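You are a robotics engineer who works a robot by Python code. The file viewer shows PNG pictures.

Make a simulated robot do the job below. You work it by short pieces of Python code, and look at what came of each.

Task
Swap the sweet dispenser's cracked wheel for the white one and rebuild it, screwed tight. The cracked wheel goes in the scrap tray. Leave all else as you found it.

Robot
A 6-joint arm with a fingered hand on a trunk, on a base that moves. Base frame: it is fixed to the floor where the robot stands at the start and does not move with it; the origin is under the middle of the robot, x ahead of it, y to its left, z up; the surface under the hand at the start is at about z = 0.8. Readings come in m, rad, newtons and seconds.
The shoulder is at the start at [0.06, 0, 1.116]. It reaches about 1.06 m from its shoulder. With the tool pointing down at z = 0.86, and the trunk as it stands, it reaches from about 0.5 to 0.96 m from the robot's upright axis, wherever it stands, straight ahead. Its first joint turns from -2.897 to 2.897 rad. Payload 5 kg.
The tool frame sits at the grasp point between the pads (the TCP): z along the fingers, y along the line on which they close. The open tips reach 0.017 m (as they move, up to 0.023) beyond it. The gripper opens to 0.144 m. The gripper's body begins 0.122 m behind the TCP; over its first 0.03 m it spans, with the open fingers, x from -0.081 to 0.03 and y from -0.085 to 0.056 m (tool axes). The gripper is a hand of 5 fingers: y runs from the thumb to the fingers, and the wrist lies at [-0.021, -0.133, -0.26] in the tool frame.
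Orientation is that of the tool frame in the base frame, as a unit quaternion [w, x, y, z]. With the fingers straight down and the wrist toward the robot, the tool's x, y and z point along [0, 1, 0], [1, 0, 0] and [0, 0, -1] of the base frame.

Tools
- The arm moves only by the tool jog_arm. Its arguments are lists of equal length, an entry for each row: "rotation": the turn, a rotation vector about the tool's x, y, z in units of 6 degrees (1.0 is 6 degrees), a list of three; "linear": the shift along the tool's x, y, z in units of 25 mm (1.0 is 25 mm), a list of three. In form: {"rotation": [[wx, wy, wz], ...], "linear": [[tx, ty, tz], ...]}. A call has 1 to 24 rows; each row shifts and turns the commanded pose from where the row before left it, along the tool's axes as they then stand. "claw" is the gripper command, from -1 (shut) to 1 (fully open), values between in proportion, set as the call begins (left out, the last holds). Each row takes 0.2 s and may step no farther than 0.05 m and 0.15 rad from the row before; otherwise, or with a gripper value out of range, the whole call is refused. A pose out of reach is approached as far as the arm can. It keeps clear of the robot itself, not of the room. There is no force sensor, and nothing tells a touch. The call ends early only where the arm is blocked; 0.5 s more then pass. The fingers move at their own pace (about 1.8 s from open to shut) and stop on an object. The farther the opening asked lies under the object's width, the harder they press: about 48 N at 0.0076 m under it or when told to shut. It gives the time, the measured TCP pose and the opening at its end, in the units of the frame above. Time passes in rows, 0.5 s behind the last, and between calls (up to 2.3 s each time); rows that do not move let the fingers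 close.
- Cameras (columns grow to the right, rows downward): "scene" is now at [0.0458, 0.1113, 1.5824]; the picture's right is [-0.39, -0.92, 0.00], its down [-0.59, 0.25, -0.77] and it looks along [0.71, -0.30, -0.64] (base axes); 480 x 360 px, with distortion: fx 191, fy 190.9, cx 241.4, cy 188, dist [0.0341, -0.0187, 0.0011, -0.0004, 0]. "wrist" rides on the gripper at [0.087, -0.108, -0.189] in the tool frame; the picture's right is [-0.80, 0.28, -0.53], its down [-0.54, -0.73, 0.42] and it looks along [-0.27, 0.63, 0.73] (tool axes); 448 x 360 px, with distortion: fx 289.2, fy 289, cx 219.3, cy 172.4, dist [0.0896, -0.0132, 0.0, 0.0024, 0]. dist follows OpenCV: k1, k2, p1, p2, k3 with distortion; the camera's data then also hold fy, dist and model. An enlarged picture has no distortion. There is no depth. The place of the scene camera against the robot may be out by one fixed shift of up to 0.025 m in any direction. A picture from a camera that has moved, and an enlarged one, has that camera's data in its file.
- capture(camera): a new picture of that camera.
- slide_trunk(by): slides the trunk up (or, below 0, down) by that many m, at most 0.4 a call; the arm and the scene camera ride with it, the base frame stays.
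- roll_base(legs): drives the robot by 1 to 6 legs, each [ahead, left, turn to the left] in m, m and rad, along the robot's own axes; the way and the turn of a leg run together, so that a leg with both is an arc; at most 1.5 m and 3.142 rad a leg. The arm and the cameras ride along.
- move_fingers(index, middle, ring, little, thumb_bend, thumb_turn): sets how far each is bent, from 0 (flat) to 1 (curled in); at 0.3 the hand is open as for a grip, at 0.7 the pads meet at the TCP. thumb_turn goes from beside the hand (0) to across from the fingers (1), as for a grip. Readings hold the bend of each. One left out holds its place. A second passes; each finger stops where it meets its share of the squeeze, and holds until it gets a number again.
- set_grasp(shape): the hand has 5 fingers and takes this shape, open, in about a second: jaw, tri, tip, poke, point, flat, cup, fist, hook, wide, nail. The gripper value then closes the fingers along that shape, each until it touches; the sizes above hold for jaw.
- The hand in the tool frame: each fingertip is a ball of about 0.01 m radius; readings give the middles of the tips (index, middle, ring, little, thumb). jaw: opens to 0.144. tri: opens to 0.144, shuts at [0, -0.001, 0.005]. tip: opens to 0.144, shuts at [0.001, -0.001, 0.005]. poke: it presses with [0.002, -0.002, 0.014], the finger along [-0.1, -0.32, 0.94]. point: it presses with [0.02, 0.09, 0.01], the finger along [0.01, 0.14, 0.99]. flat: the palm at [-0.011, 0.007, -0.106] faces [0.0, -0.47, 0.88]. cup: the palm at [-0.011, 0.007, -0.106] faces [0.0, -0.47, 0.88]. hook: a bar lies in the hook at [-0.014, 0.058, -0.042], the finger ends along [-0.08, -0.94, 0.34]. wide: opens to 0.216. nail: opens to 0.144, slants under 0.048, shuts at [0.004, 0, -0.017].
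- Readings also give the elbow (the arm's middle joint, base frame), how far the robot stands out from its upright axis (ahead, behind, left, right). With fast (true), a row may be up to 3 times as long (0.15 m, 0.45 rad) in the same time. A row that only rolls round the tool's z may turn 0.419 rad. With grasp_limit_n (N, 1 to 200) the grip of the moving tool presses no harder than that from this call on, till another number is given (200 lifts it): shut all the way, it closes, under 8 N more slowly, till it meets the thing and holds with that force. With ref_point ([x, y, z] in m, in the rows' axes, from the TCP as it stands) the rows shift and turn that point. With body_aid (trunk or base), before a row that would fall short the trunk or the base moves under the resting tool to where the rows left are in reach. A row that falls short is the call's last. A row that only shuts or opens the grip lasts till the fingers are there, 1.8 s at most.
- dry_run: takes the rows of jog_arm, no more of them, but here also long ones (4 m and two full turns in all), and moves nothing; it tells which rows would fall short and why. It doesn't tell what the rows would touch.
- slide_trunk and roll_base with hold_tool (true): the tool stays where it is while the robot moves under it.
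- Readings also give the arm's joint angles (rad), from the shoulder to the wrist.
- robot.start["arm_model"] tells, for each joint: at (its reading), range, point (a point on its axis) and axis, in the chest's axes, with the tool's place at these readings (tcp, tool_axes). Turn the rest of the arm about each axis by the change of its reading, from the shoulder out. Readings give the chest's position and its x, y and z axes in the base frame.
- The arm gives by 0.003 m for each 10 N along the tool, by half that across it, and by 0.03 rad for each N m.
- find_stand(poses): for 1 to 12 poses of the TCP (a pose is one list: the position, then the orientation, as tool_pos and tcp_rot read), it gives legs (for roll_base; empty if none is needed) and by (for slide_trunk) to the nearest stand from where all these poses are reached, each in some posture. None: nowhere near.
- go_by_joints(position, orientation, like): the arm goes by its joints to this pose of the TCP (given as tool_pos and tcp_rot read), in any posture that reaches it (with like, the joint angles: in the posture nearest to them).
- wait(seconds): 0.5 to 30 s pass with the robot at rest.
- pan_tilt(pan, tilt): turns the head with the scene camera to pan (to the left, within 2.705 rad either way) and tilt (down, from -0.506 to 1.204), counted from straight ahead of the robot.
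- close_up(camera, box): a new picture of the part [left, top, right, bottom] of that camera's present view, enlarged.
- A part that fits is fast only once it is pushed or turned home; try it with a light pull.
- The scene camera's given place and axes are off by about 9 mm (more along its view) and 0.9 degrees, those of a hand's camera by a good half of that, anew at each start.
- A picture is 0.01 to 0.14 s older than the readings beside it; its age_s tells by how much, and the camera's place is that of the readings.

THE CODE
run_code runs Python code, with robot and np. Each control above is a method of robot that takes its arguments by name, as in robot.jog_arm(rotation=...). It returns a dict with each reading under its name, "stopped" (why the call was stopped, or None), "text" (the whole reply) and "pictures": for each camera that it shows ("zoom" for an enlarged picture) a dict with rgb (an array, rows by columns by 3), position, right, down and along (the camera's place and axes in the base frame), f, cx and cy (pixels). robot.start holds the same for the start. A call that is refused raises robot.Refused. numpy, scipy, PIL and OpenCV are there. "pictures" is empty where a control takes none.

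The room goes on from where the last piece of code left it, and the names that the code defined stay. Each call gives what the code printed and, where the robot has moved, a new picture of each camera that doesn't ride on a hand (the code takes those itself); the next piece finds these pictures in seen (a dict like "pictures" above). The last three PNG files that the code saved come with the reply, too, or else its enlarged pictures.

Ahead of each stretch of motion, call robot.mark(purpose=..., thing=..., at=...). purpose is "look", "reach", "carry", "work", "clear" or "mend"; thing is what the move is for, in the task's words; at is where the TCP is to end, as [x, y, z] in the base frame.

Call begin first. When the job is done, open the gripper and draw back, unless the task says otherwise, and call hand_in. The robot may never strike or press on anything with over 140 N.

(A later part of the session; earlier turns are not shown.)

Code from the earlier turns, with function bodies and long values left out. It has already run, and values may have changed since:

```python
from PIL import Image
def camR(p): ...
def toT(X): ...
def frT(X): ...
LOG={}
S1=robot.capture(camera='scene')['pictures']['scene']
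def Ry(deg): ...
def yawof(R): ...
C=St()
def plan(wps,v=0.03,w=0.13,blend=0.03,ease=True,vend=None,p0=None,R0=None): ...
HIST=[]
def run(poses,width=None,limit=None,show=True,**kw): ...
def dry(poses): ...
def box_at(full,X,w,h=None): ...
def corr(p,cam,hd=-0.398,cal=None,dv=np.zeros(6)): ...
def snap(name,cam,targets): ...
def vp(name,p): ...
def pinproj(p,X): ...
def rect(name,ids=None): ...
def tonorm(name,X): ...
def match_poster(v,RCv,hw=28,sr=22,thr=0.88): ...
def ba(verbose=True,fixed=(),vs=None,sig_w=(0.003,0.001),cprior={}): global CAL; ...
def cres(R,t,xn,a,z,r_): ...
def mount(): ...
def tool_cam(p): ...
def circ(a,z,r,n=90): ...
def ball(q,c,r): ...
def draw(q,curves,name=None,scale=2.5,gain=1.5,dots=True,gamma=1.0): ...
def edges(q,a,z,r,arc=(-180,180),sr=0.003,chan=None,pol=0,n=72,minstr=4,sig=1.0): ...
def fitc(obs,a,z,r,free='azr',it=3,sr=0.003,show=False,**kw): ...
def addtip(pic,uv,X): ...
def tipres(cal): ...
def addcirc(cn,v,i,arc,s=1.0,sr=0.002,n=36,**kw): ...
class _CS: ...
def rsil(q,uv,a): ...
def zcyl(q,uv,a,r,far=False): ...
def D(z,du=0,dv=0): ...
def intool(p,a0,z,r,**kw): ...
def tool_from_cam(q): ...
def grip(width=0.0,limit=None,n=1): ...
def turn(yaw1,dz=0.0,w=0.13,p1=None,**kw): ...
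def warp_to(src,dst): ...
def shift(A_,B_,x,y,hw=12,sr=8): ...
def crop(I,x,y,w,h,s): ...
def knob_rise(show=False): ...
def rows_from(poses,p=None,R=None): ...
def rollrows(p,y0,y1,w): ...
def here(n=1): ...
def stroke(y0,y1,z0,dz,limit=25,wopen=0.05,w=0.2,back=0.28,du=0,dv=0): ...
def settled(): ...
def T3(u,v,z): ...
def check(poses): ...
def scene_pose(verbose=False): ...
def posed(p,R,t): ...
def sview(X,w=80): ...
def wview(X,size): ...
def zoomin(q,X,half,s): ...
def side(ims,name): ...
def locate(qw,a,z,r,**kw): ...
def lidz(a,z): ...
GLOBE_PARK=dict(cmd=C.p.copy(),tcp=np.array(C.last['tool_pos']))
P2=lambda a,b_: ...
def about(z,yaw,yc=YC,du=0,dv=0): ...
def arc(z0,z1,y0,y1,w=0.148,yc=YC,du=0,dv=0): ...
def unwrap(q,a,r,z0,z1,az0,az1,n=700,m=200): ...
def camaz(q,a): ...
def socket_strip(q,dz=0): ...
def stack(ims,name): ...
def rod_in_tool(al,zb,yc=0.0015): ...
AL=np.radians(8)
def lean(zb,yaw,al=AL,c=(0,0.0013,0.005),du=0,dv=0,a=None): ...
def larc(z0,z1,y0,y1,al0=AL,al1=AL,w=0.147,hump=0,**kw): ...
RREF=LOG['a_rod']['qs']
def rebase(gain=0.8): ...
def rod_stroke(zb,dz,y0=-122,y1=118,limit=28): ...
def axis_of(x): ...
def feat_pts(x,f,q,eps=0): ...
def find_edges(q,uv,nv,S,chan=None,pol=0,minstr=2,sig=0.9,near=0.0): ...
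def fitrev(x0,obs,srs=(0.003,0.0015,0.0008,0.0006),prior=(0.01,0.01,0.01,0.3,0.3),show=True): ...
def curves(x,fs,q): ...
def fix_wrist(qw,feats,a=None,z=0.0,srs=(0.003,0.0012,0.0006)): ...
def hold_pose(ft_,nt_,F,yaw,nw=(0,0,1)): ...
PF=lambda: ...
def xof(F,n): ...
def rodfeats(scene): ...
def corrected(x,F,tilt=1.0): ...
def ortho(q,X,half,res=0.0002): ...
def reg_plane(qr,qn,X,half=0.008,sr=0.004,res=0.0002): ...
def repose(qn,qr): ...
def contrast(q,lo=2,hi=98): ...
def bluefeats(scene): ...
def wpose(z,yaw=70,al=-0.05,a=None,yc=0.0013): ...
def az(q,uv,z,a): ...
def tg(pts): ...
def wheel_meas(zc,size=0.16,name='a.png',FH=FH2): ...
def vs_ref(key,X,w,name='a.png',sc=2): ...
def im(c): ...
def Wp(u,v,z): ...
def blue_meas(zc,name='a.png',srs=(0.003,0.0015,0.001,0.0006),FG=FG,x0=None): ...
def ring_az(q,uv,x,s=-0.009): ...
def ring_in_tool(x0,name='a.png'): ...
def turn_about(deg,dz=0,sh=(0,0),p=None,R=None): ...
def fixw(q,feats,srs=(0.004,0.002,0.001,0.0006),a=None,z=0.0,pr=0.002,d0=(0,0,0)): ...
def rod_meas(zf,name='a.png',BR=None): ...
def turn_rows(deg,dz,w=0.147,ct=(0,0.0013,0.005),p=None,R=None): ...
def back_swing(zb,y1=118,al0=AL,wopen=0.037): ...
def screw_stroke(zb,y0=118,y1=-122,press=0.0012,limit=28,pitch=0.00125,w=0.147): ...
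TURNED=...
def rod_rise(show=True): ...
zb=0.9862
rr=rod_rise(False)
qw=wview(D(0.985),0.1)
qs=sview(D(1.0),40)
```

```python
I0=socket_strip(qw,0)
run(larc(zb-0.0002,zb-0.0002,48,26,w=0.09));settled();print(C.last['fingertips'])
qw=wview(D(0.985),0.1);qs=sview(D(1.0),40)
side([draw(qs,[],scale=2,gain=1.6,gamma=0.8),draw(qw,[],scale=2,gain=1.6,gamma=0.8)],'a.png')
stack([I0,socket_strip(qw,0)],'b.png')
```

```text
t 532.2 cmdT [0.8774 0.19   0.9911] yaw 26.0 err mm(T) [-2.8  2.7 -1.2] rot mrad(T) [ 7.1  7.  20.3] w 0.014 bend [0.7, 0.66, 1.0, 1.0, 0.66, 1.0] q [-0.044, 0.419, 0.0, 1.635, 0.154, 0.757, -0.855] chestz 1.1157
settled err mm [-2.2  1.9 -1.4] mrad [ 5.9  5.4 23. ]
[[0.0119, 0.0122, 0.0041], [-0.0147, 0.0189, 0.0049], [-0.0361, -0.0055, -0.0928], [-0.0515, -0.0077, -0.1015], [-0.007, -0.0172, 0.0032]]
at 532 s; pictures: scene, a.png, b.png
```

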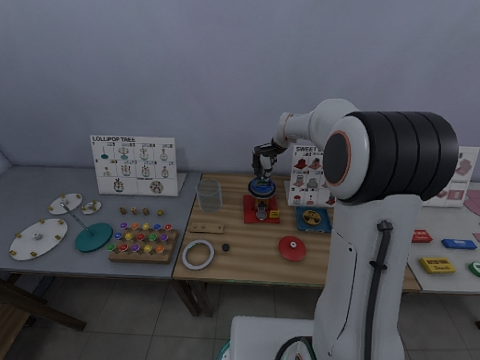

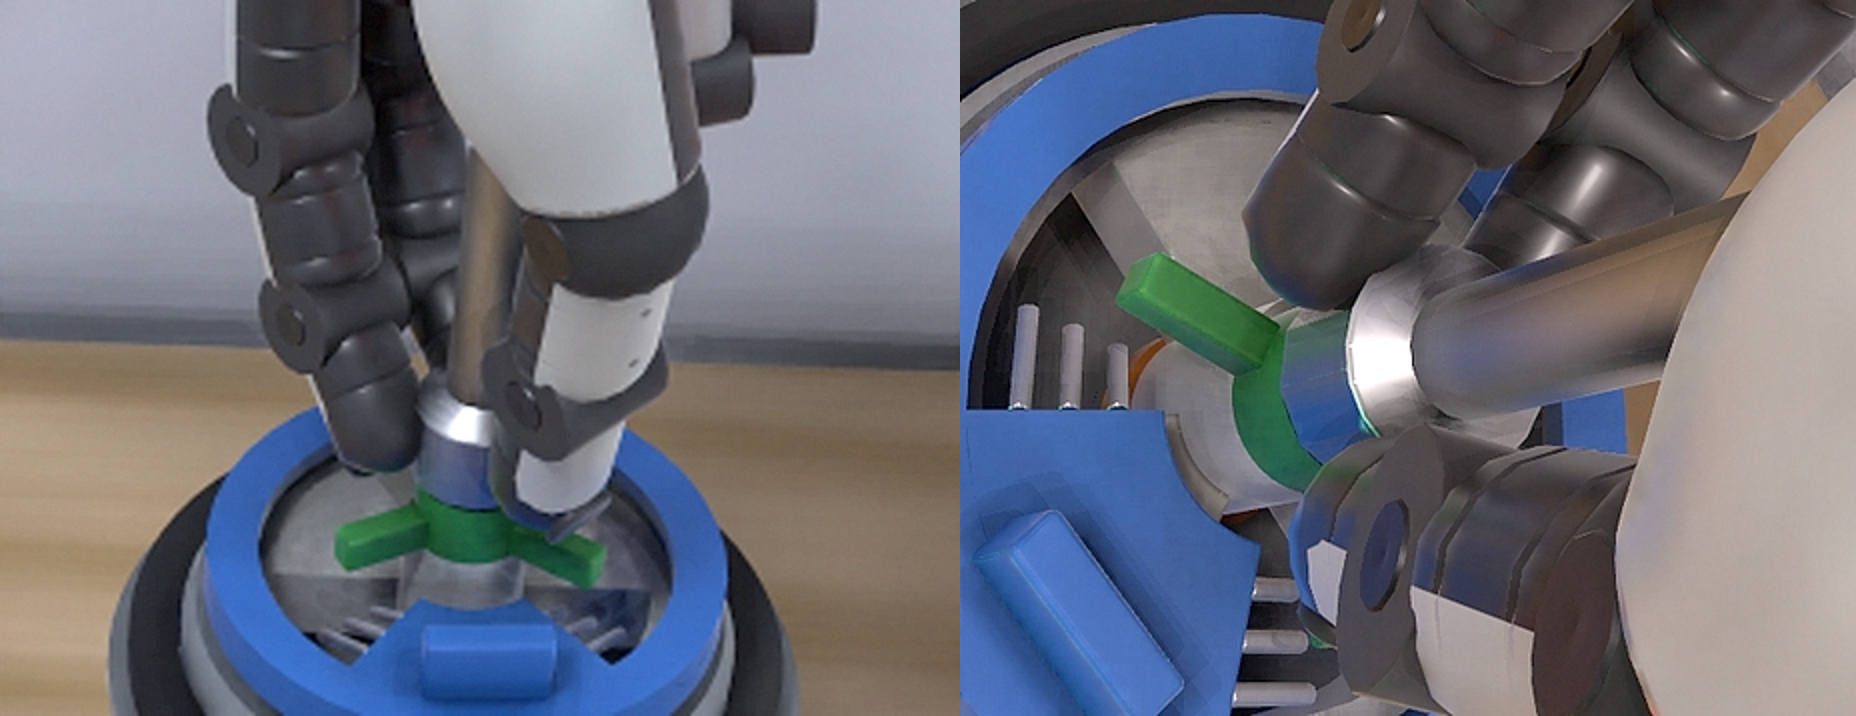

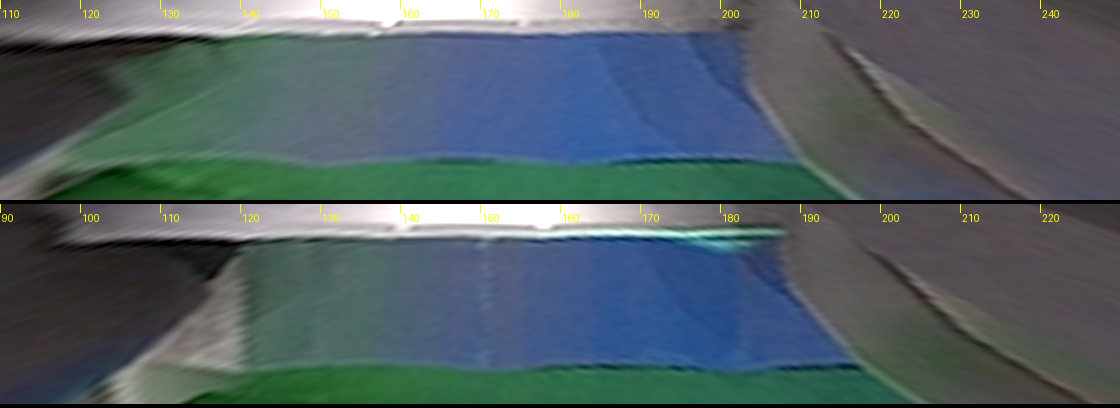

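```python
robot.mark(purpose='clear',thing='rod',at=list(map(float,lean(zb+0.002,28)[0])))
run([lean(zb+0.0005,28),lean(zb+0.0005,28)],width=0.04);rebase(0.6)
scene_pose(True)
HF=[('c',0.927,0.0674,(-110,110),dict(minstr=2,step=4)),('c',0.9306,0.054,(-85,85),dict(chan=(1,1,1),pol=-1,minstr=2,step=4)),('c',0.9258,0.0645,(-100,100),dict(chan=(1,1,1),pol=1,minstr=2,step=4))]
def hop_fit(q,free=False,d0=(0,0)):
    f=[(a,b_-0.928,c,d,e) for a,b_,c,d,e in HF]
    x=fitrev(np.r_[D(0.928,*d0),0,0],[(q,f)],srs=(0.0015,0.001,0.0006),prior=(0.01,0.01,1e-5,0.1 if free else 1e-5,0.1 if free else 1e-5));return x,f
qs=sview(D(0.94),48)
for nm,q_,d0 in (('orig',LOG['a_wheel'],(0,0)),('white in',LOG['b_wheel'],(0,0)),('blue on',LOG['b_blue'],(-0.002,-0.0005)),('now',qs,(-0.002,-0.0005))):
    print(nm);hop_fit(q_,False,d0);x,f=hop_fit(q_,True,d0)
rod_rise()
qw=wview(D(0.94),0.2)
side([draw(qs,curves(x,f,qs),scale=2,gain=1.6,gamma=0.8),draw(qw,[],scale=2,gain=1.6,gamma=0.8)],'b.png')
```

```text
t 533.8 cmdT [0.8774 0.19   0.9918] yaw 28.0 err mm(T) [ 0.  -0.5 -0.2] rot mrad(T) [-1.4  4.8  4.4] w 0.0414 bend [0.59, 0.59, 0.96, 0.96, 0.59, 1.0] q [-0.04, 0.424, 0.0, 1.62, 0.145, 0.777, -0.876] chestz 1.1158
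rebase mm [ 0.1 -0.1  0.1]
scene drift mrad [ 0.03  0.11 -0.07] n 24 rms px 0.32 [0.3117 0.1523 1.5709]
orig
origin [0.8791 0.1916 0.928 ] axis(T) [0. 0. 1.] sd mm/mrad [0.1 0.1 0.  0.  0. ] [(38, 0.31), (43, 0.22), (32, 0.61)]
origin [0.8779 0.1917 0.928 ] axis(T) [0.0246 0.0043 0.9997] sd mm/mrad [0.3 0.2 0.  4.  5.7] [(40, 0.45), (43, 0.11), (32, 0.56)]
white in
origin [0.8782 0.191  0.928 ] axis(T) [0. 0. 1.] sd mm/mrad [0.  0.1 0.  0.  0. ] [(33, 0.43), (43, 0.26), (19, 0.77)]
origin [0.8773 0.191  0.928 ] axis(T) [0.0184 0.0004 0.9998] sd mm/mrad [0.2 0.1 0.  2.7 3.5] [(31, 0.5), (43, 0.1), (21, 0.7)]
blue on
origin [0.8761 0.1905 0.928 ] axis(T) [-0.  0.  1.] sd mm/mrad [0.1 0.1 0.  0.  0. ] [(16, 0.71), (15, 1.02), (47, 0.32)]
origin [0.8775 0.1902 0.928 ] axis(T) [-0.0286  0.0085  0.9996] sd mm/mrad [0.2 0.1 0.  3.4 4.2] [(13, 0.6), (19, 0.48), (48, 0.22)]
now
origin [0.8757 0.1896 0.928 ] axis(T) [-0.  0.  1.] sd mm/mrad [0.1 0.1 0.  0.  0. ] [(14, 0.71), (17, 0.69), (49, 0.25)]
origin [0.8767 0.1895 0.928 ] axis(T) [-0.0214  0.0046  0.9998] sd mm/mrad [0.2 0.1 0.  3.1 4.2] [(12, 0.64), (18, 0.43), (48, 0.17)]
base [-0.2   0.04] hopper px [[0.65, 1.42], [0.73, 1.28], [0.85, 1.6], [1.05, 1.84]] rise mm (shoulder, cone) [ nan 0.01] 0.3633567690849304 0.982
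at 534 s; pictures: scene, a.png, b.png
```

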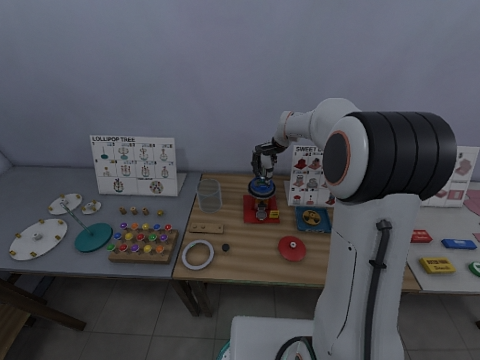

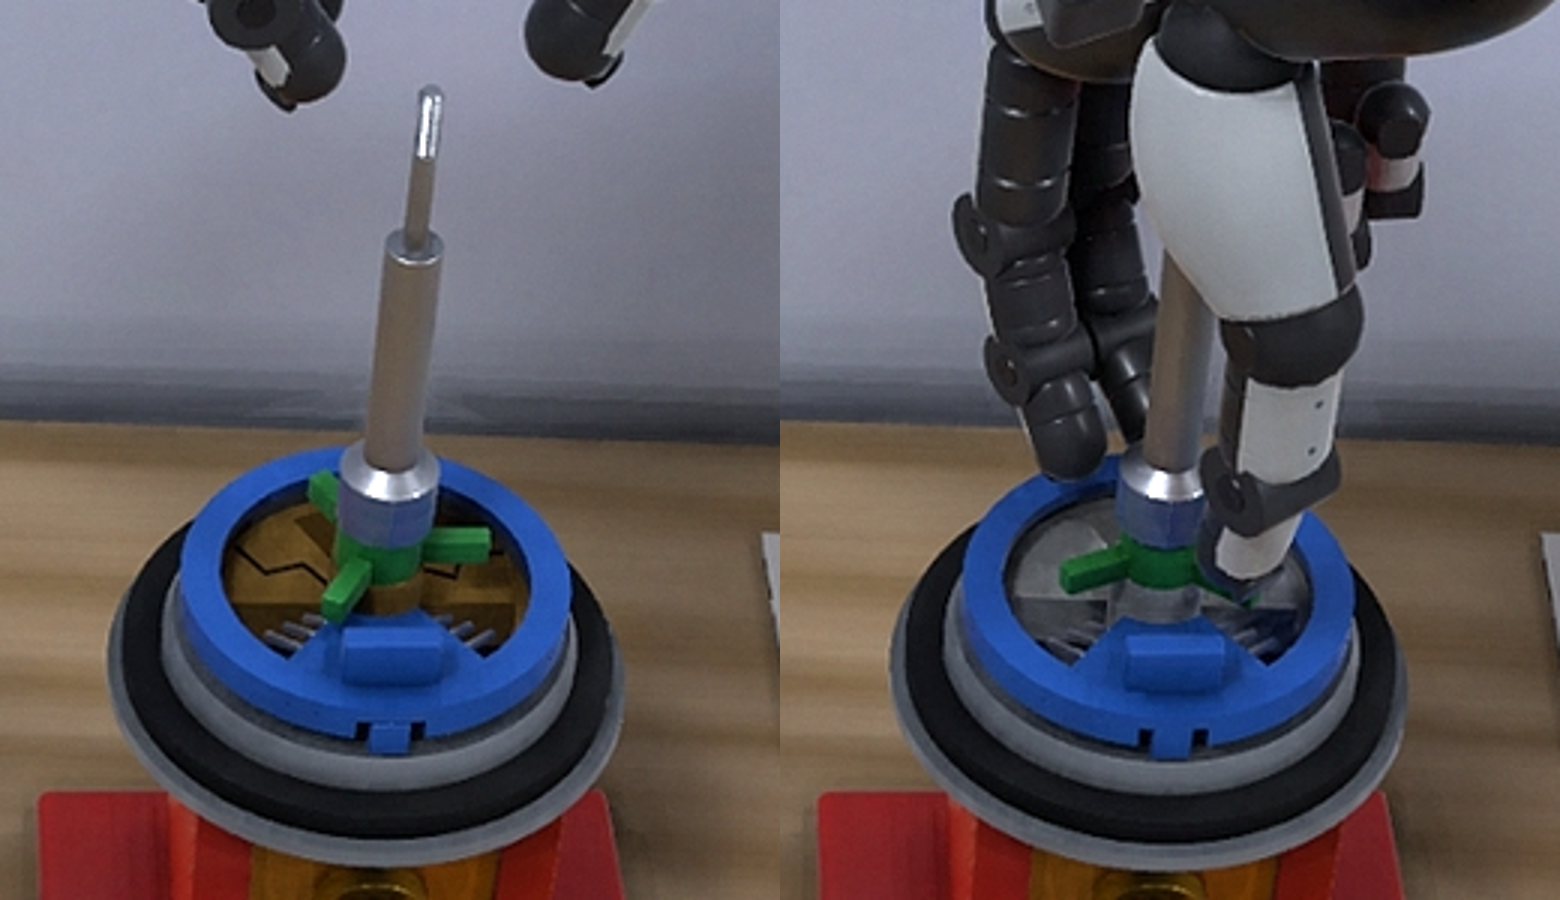

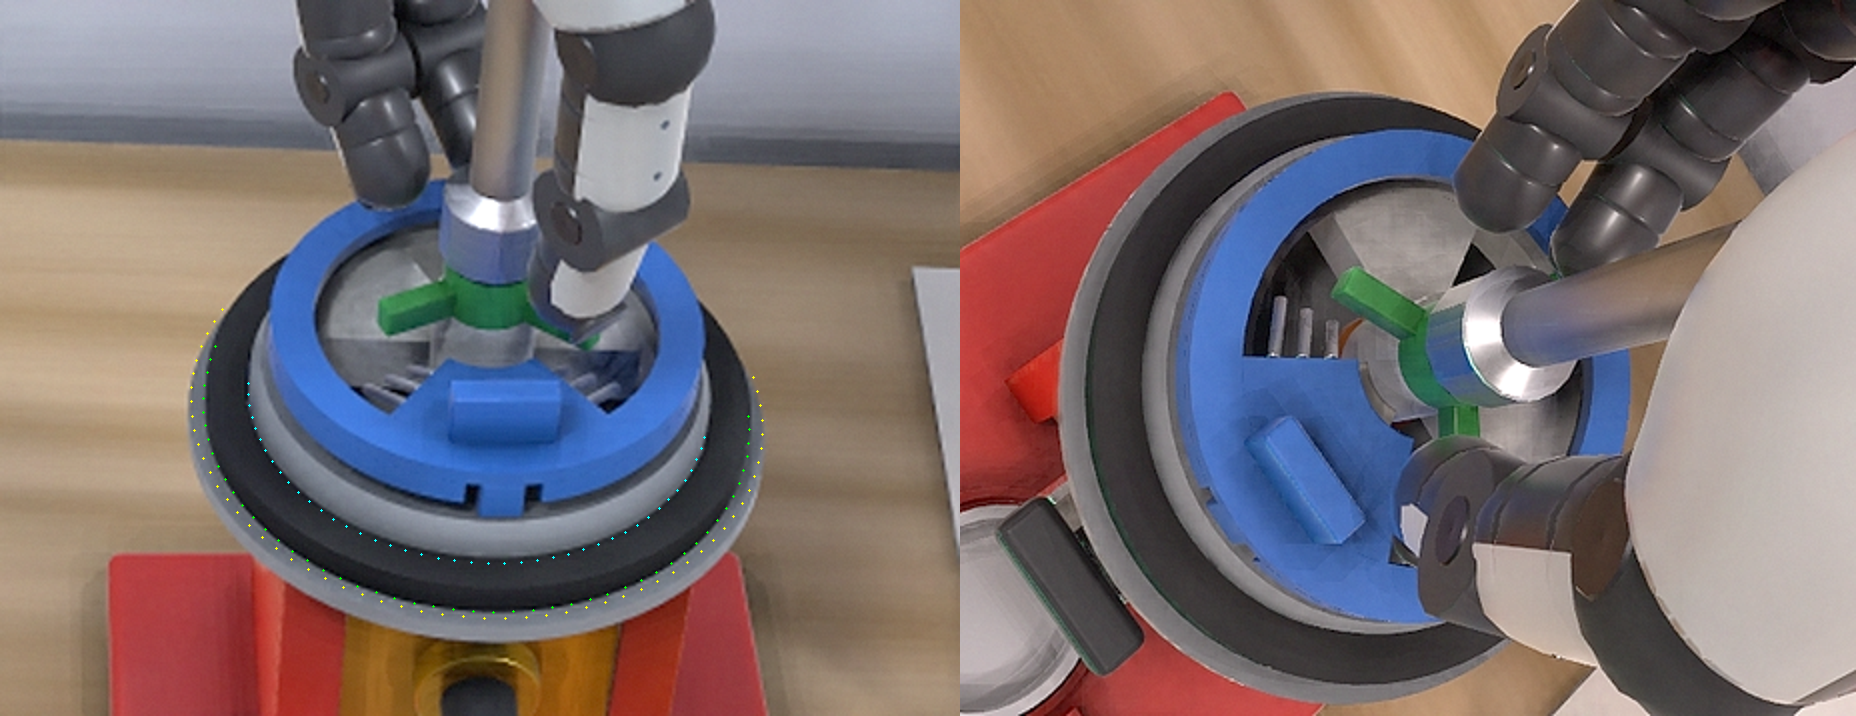

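```python
print(GLOBE_PARK)
Ga=T3(0.869,0.444,0)[:2]
qg=sview(np.r_[Ga,0.87],70)
gf=[('c',0,0.058,(-180,180),dict(minstr=1.2,step=5)),('c',0,0.055,(-180,180),dict(minstr=1.2,step=5)),('c',-0.1275,0.058,(-70,70),dict(minstr=1.2,step=5))]
xg=fitrev(np.r_[Ga,0.9285,0,0],[(qg,gf)],srs=(0.0012,0.001,0.0006),prior=(0.01,0.01,0.0001,0.0001,0.0001))
draw(qg,curves(xg,gf,qg),'b.png',scale=2,gain=1.6,gamma=0.8)
robot.mark(purpose='clear',thing='rod',at=list(map(float,D(1.14))))
P=[lean(z_,y_,a_) for z_,y_,a_ in ((0.997,28,AL),(1.017,31,AL*0.9),(1.043,36,AL*0.7),(1.071,42,AL*0.5),(1.099,48,AL*0.3),(1.125,54,AL*0.15))]
run(P,show=False)
Rg=Ry(70);pg=np.r_[xg[:2],0.962]-Rg@np.array([0,0.0025,0])
robot.mark(purpose='reach',thing='globe',at=list(map(float,np.r_[pg[:2],0.9212])))
P=plan([(C.p+frT([0,0.02,0.025]),Ry(57)),(T3(0.868,0.36,1.12),Ry(68)),(pg+[0,0,0.07],Rg),(pg,Rg)],v=0.03,blend=0.03)
check(P);run(P,width=0.144);scene_pose()
qs=sview(np.r_[Ga,0.9],70);qw=wview(np.r_[Ga,0.92],0.2);LOG['b_rod']=sview(D(1.01),80)
side([draw(qs,curves(xg,gf,qs),scale=2,gain=1.6,gamma=0.8),draw(qw,curves(xg,gf,qw),scale=2,gain=1.6,gamma=0.8)],'a.png')
```

```text
{'cmd': array([0.9681, 0.0675, 0.9212]), 'tcp': array([0.9681, 0.0677, 0.9215])}
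origin [0.8704 0.4446 0.9254] axis(T) [-0. -0.  1.] sd mm/mrad [0.5 0.1 0.5 0.1 0.1] [(51, 0.21), (39, 0.18), (27, 0.92)]
rows 14 ik err 0.0000 lo [-0.33  0.38  0.    1.26  0.22  0.94 -1.57] hi [ 0.04  0.68  0.    1.35  0.45  1.34 -1.49]
t 539.1 cmdT [0.8696 0.4422 0.962 ] yaw 70.0 err mm(T) [-0.8  0.6  0.7] rot mrad(T) [-4.  -0.1  0.9] w 0.1428 bend [0.31, 0.3, 0.95, 0.96, 0.31, 0.97] q [-0.332, 0.674, 0.0, 1.347, 0.449, 0.942, -1.553] chestz 1.1156
at 539 s; pictures: scene, b.png, a.png
```

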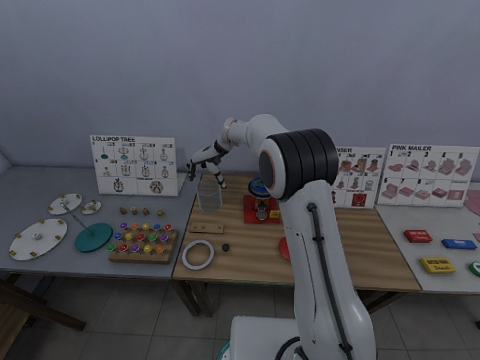

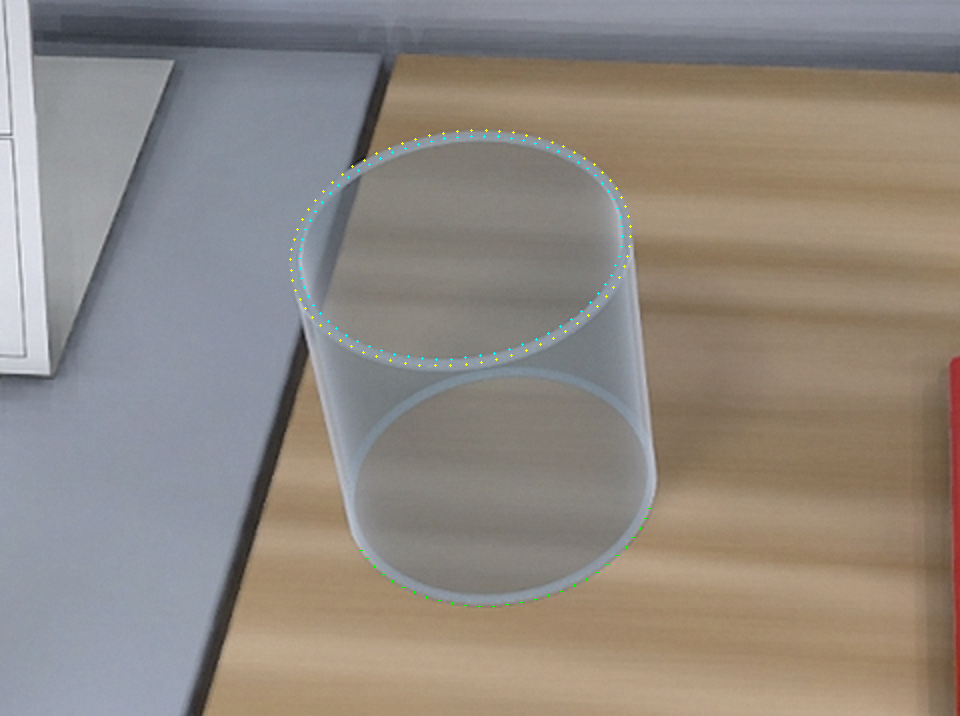

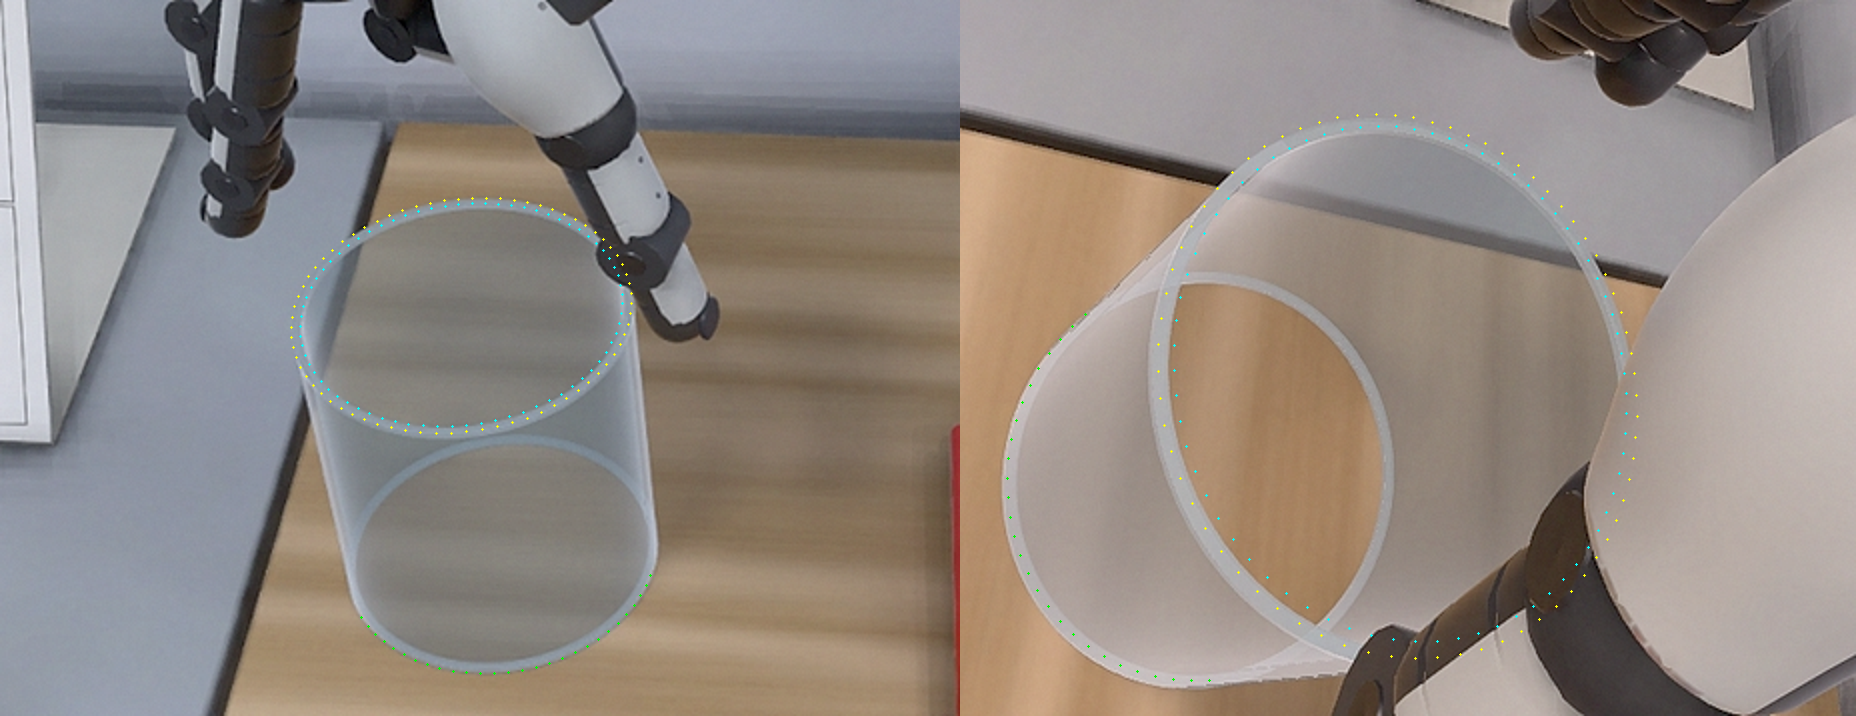

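```python
gfw=[('c',0,0.058,(-170,60),dict(minstr=1.2,step=5)),('c',0,0.0546,(-170,60),dict(minstr=1.2,step=5)),('c',-0.1265,0.058,(-65,65),dict(minstr=1.2,step=5)),('c',-0.1265,0.0546,(-180,180),dict(minstr=1.2,step=5))]
gfs=[('c',0,0.058,(-180,180),dict(minstr=1.2,step=5)),('c',0,0.0546,(-180,180),dict(minstr=1.2,step=5)),('c',-0.1265,0.058,(-70,70),dict(minstr=1.2,step=5)),('c',-0.1265,0.0546,(-180,180),dict(minstr=1.2,step=5))]
x0=np.r_[T3(0.8675,0.444,0.9275),0,0]
xs_=fitrev(x0,[(qg,gfs)],srs=(0.0012,0.001,0.0006),prior=(0.01,0.01,0.00001,0.0001,0.0001))
xw=fitrev(x0,[(qw,gfw)],srs=(0.0012,0.001,0.0006),prior=(0.01,0.01,0.002,0.0001,0.0001))
pt,Rr=settled();print(Rr.T@(xw[:3]-pt),C.last['fingertips'])
side([draw(qg,curves(xs_,gfs,qg),scale=2,gain=1.6,gamma=0.8),draw(qw,curves(xw,gfw,qw),scale=2,gain=1.6,gamma=0.8)],'a.png')
for h in HIST:
    if 150<h[2]['t']<215 and 0.09<h[2]['width']<0.125 and h[0][2]>0.9: 
        print(h[2]['t'],toT(h[0]),round(yawof(h[1]),1),h[2]['width'],np.round(h[2]['fingertips'][:2]+h[2]['fingertips'][4:],4).tolist())
```

```text
origin [0.8676 0.4437 0.9275] axis(T) [-0.0111 -0.0047  0.9999] sd mm/mrad [0.1 0.1 0.  0.1 0.8] [(69, 0.23), (55, 0.96), (28, 0.48), (67, 0.33)]
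origin [0.8686 0.4425 0.9272] axis(T) [-0.0027 -0.0012  1.    ] sd mm/mrad [0.1 0.  0.1 0.1 0.5] [(34, 0.71), (43, 0.28), (26, 0.27), (71, 0.23)]
settled err mm [-1.1 -0.1 -0.2] mrad [-3.9  1.2  1. ]
[0.0001 0.0005 0.0346] [[0.0119, 0.0792, 0.0071], [-0.0119, 0.0818, 0.0041], [-0.035, -0.0093, -0.0791], [-0.0506, -0.0116, -0.0882], [0.0006, -0.0827, 0.0035]]
155.0 [0.8776 0.1888 1.051 ] 90.0 0.1102 [[0.0122, 0.0653, 0.0088], [-0.0119, 0.0649, 0.0053], [0.0022, -0.0573, 0.0047]]
156.3 [0.8776 0.1888 1.059 ] 90.0 0.1087 [[0.0118, 0.0635, 0.0071], [-0.0119, 0.0649, 0.0053], [0.0022, -0.0573, 0.0047]]
158.1 [0.8776 0.1888 1.087 ] 90.0 0.1087 [[0.0118, 0.0635, 0.0071], [-0.0119, 0.0649, 0.0053], [0.0022, -0.0573, 0.0047]]
163.4 [0.8651 0.44   0.9533] 74.5 0.1094 [[0.0115, 0.0648, 0.0083], [-0.0119, 0.0649, 0.0053], [0.0022, -0.0573, 0.0047]]
164.1 [0.865  0.44   0.9425] 75.0 0.1094 [[0.0115, 0.0648, 0.0083], [-0.0119, 0.0649, 0.0053], [0.0022, -0.0573, 0.0047]]
165.3 [0.865  0.44   0.9212] 75.0 0.1094 [[0.0115, 0.0648, 0.0083], [-0.0119, 0.0649, 0.0053], [0.0022, -0.0573, 0.0047]]
at 539 s; pictures: a.png
```

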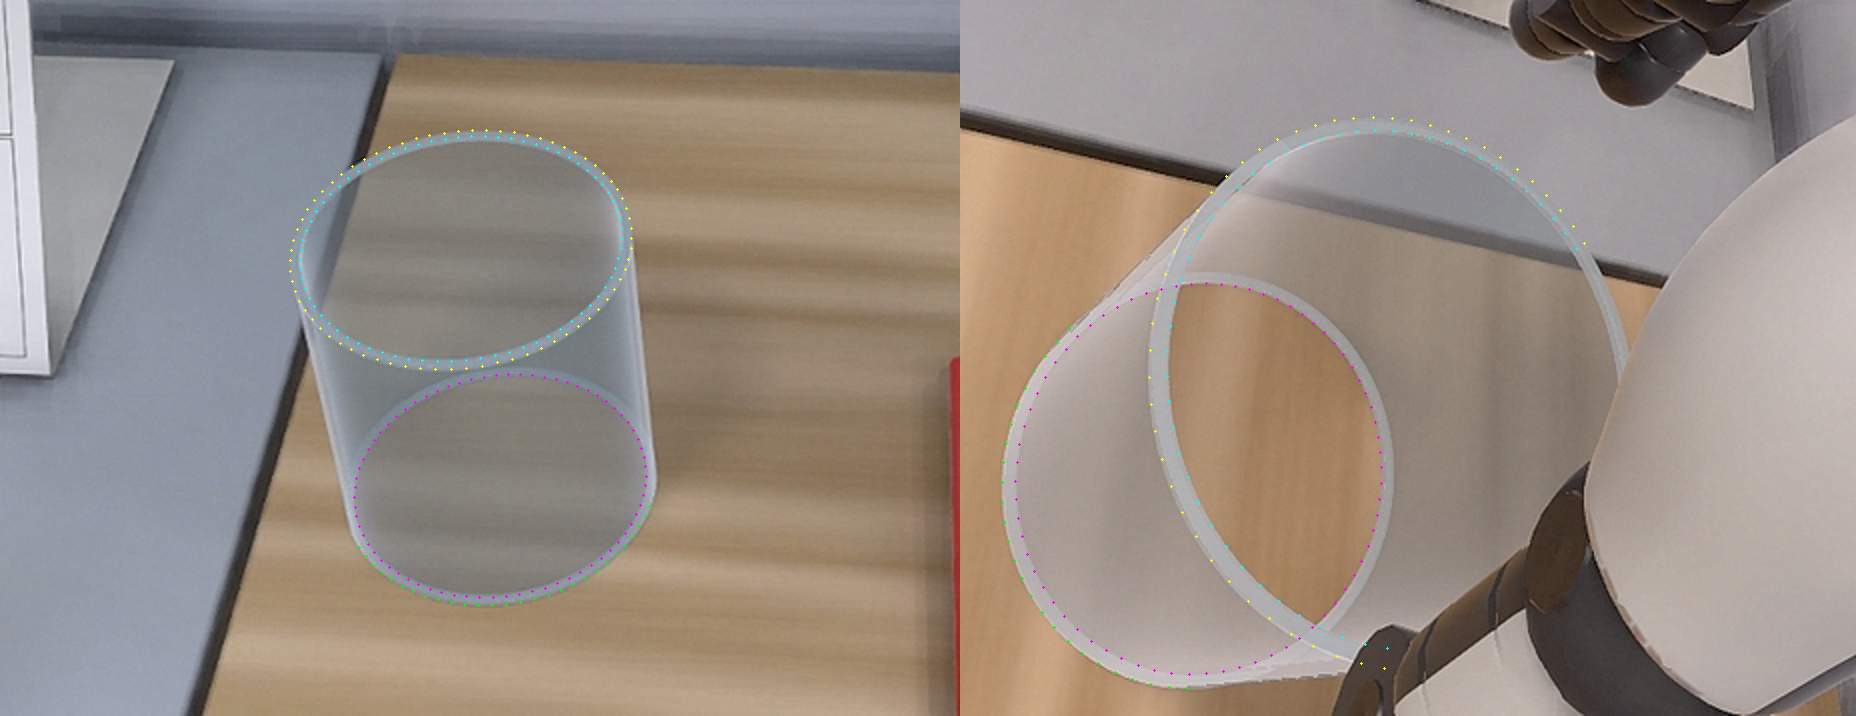

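```python
pg=C.p+C.R@np.array([0,-0.002,0])-[0,0,0.0412]
run([(C.p+(pg-C.p)*np.array([s1,s1,s2]),C.R.copy()) for s1,s2 in ((0.5,0.2),(1,0.5),(1,0.78),(1,0.94),(1,1))])
run(here(2),width=0.0,limit=25);print(C.last['fingertips'])
qs=sview(np.r_[Ga,0.88],70);qw=wview(np.r_[Ga,0.88],0.24)
gfw=[('c',0,0.058,(-120,20),dict(minstr=1.2,step=5)),('c',0,0.0546,(-120,20),dict(minstr=1.2,step=5)),('c',-0.1265,0.058,(-65,65),dict(minstr=1.2,step=5)),('c',-0.1265,0.0546,(-180,180),dict(minstr=1.2,step=5))]
xw=fitrev(np.r_[xw[:3],0,0],[(qw,gfw)],srs=(0.002,0.001,0.0006),prior=(0.01,0.01,0.002,0.05,0.05))
pt,Rr=settled();print(Rr.T@(xw[:3]-pt))
side([draw(qs,curves(xs_,gfs,qs),scale=2,gain=1.6,gamma=0.8),draw(qw,curves(xw,gfw,qw),scale=2,gain=1.6,gamma=0.8)],'a.png')
```

```text
t 540.4 cmdT [0.8689 0.4403 0.9208] yaw 70.0 err mm(T) [-0.5 -0.   0.1] rot mrad(T) [-4.  -0.1  0.9] w 0.1428 bend [0.31, 0.3, 0.95, 0.96, 0.31, 0.97] q [-0.326, 0.719, 0.0, 1.379, 0.52, 0.878, -1.609] chestz 1.1156
t 542.5 cmdT [0.8689 0.4403 0.9208] yaw 70.0 err mm(T) [-0.5  0.4  0.6] rot mrad(T) [1.9 2.1 0.9] w 0.1171 bend [0.34, 0.4, 1.0, 1.0, 0.4, 0.99] q [-0.326, 0.719, 0.0, 1.379, 0.524, 0.88, -1.611] chestz 1.1156
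[[0.012, 0.0691, 0.008], [-0.0128, 0.0653, 0.0068], [-0.0346, -0.0084, -0.0887], [-0.0507, -0.0095, -0.0967], [0.0, -0.0641, 0.0052]]
origin [0.8684 0.4401 0.9281] axis(T) [-0.0012 -0.005   1.    ] sd mm/mrad [0.1 0.1 0.2 0.8 0.6] [(27, 0.78), (25, 0.46), (26, 0.2), (67, 0.17)]
settled err mm [ 0.  -0.2  1.3] mrad [-0.4  2.5  0.5]
[ 0.0005 -0.0003 -0.0061]
at 543 s; pictures: scene, a.png
```

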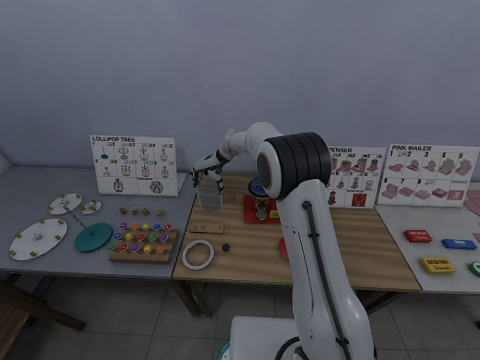

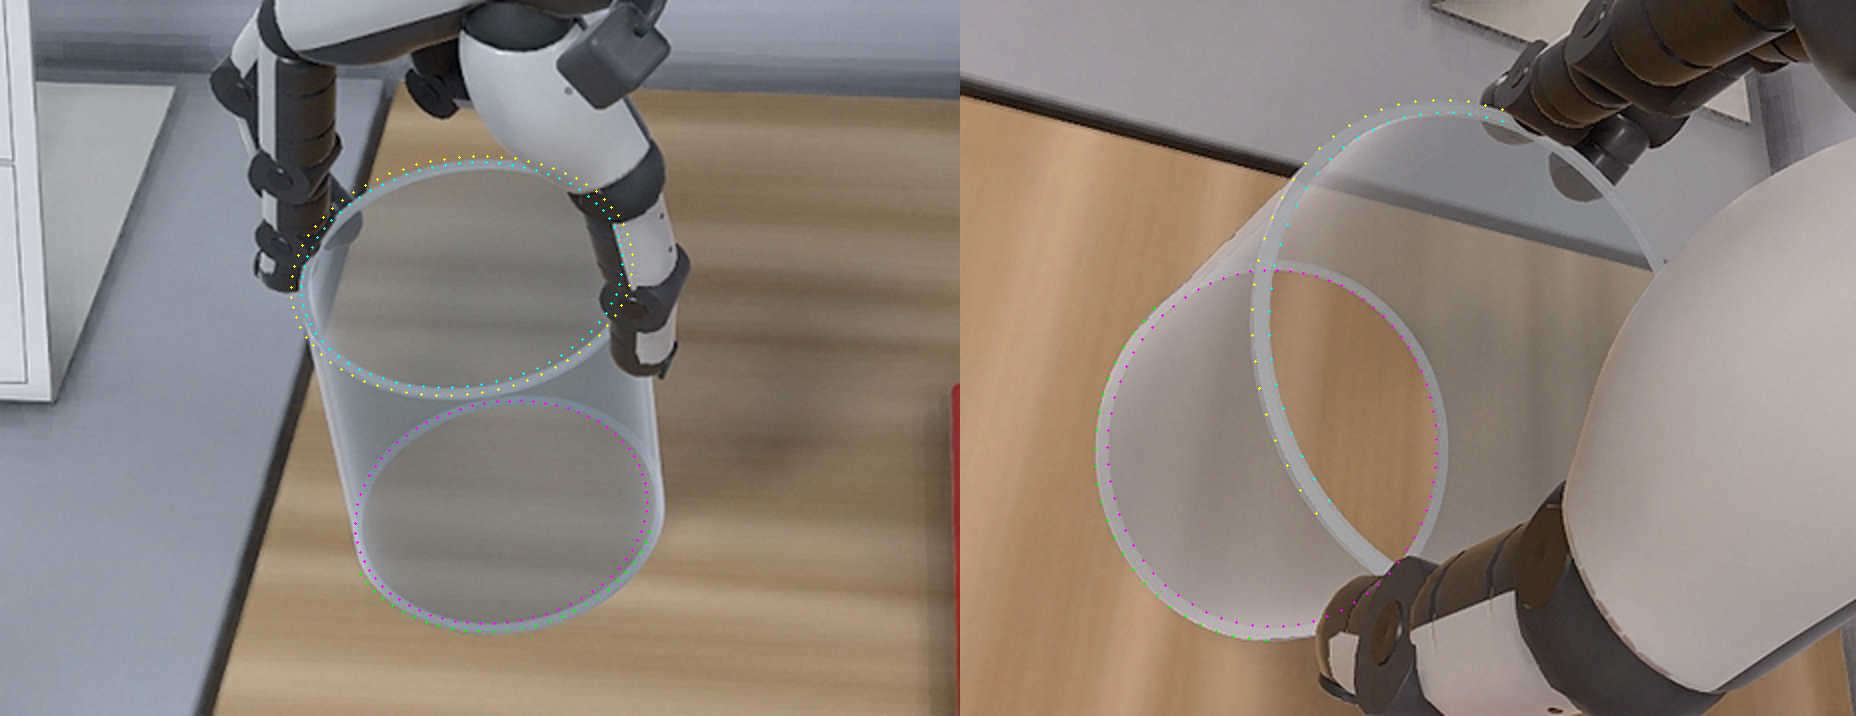

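```python
run(here(1),width=0.0,limit=25);print(C.last['fingertips'])
qw=wview(np.r_[Ga,0.88],0.24)
xw=fitrev(np.r_[xw[:3],0,0],[(qw,gfw)],srs=(0.002,0.001,0.0006),prior=(0.01,0.01,0.002,0.05,0.05))
pt,Rr=settled();print(Rr.T@(xw[:3]-pt))
qs=sview(np.r_[Ga,0.92],50)
side([draw(qs,[],scale=2,gain=1.6,gamma=0.8),draw(qw,curves(xw,gfw,qw),scale=2,gain=1.6,gamma=0.8)],'a.png')
for h in HIST:
    if 148<h[2]['t']<157: 
        print(h[2]['t'],toT(h[0]),round(yawof(h[1]),1),h[2]['width'],h[2]['bend'],np.round(h[2]['fingertips'][:2]+h[2]['fingertips'][4:],4).tolist())
```

```text
t 543.0 cmdT [0.8689 0.4403 0.9208] yaw 70.0 err mm(T) [-0.5  0.3  0.6] rot mrad(T) [1.9 2.1 0.9] w 0.1171 bend [0.34, 0.4, 1.0, 1.0, 0.4, 0.99] q [-0.326, 0.719, 0.0, 1.381, 0.525, 0.88, -1.613] chestz 1.1156
[[0.012, 0.0691, 0.008], [-0.0128, 0.0653, 0.0068], [-0.0356, -0.0079, -0.0916], [-0.0513, -0.0083, -0.1002], [0.0, -0.0641, 0.0052]]
origin [0.8684 0.44   0.9281] axis(T) [-0.0012 -0.0044  1.    ] sd mm/mrad [0.1 0.1 0.2 0.8 0.5] [(28, 0.71), (25, 0.44), (26, 0.23), (67, 0.16)]
settled err mm [ 0.  -0.2  1.2] mrad [-0.   2.1  0.6]
[ 0.0005 -0.0003 -0.0061]
151.9 [0.8779 0.1903 1.09  ] 90.0 0.1425 [0.31, 0.3, 0.95, 0.96, 0.3, 0.97] [[0.0121, 0.0811, 0.0047], [-0.0122, 0.0814, 0.0057], [0.0001, -0.0829, 0.0039]]
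153.1 [0.8776 0.1888 1.051 ] 90.0 0.1368 [0.33, 0.32, 0.95, 0.96, 0.32, 0.97] [[0.0116, 0.073, 0.0075], [-0.0116, 0.0781, 0.0061], [-0.0004, -0.0791, 0.0039]]
155.0 [0.8776 0.1888 1.051 ] 90.0 0.1102 [0.38, 0.4, 0.99, 1.0, 0.43, 0.98] [[0.0122, 0.0653, 0.0088], [-0.0119, 0.0649, 0.0053], [0.0022, -0.0573, 0.0047]]
156.3 [0.8776 0.1888 1.059 ] 90.0 0.1087 [0.38, 0.4, 1.0, 1.0, 0.43, 0.99] [[0.0118, 0.0635, 0.0071], [-0.0119, 0.0649, 0.0053], [0.0022, -0.0573, 0.0047]]
at 543 s; pictures: scene, a.png
```

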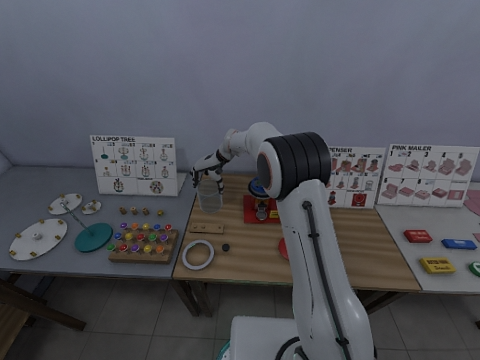

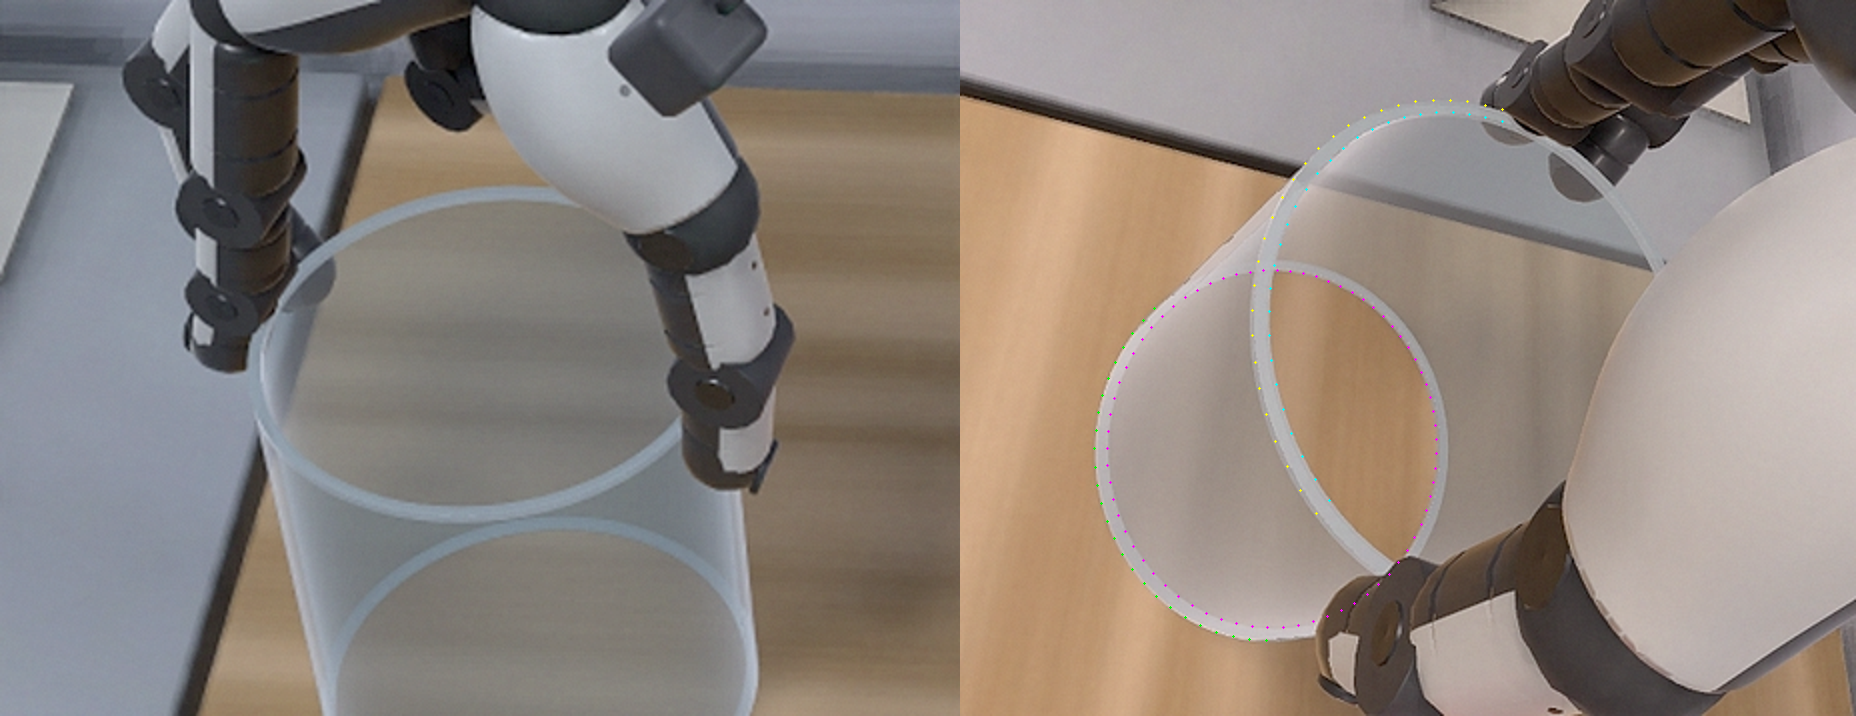

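```python
robot.mark(purpose='carry',thing='globe',at=list(map(float,D(1.051))))
run(here(1)+[(C.p+[0,0,d],C.R.copy()) for d in (0.002,0.007)],width=0.0,limit=34);print(C.last['fingertips'])
qw=wview(np.r_[Ga,0.88],0.24);qs=sview(np.r_[Ga,0.88],70)
xw=fitrev(np.r_[xw[:3]+[0,0,0.006],0,0],[(qw,gfw)],srs=(0.003,0.002,0.001,0.0006),prior=(0.01,0.01,0.01,0.05,0.05))
pt,Rr=settled();print(Rr.T@(xw[:3]-pt),Rr.T@axis_of(xw))
side([draw(qs,curves(xw,gfs,qs),scale=2,gain=1.6,gamma=0.8),draw(qw,curves(xw,gfw,qw),scale=2,gain=1.6,gamma=0.8)],'a.png')
```

```text
t 544.0 cmdT [0.8689 0.4403 0.9278] yaw 70.0 err mm(T) [-1.8 -0.3 -0.6] rot mrad(T) [-4.1  3.9  0.9] w 0.1167 bend [0.35, 0.4, 1.0, 1.0, 0.41, 0.99] q [-0.326, 0.709, 0.0, 1.379, 0.51, 0.887, -1.602] chestz 1.1155
[[0.0117, 0.0681, 0.0077], [-0.0122, 0.0635, 0.0058], [-0.0357, -0.0059, -0.0931], [-0.0513, -0.0083, -0.1002], [-0.0013, -0.0644, 0.0049]]
origin [0.8692 0.4374 0.9349] axis(T) [-0.0018  0.0126  0.9999] sd mm/mrad [0.1 0.1 0.2 1.1 0.6] [(15, 0.28), (12, 0.72), (26, 0.36), (64, 0.2)]
settled err mm [-1.6 -2.3 -0.5] mrad [-3.7  1.9  0.1]
[-0.0021  0.     -0.0076] [ 0.0064  0.0071 -1.    ]
at 544 s; pictures: scene, a.png
```

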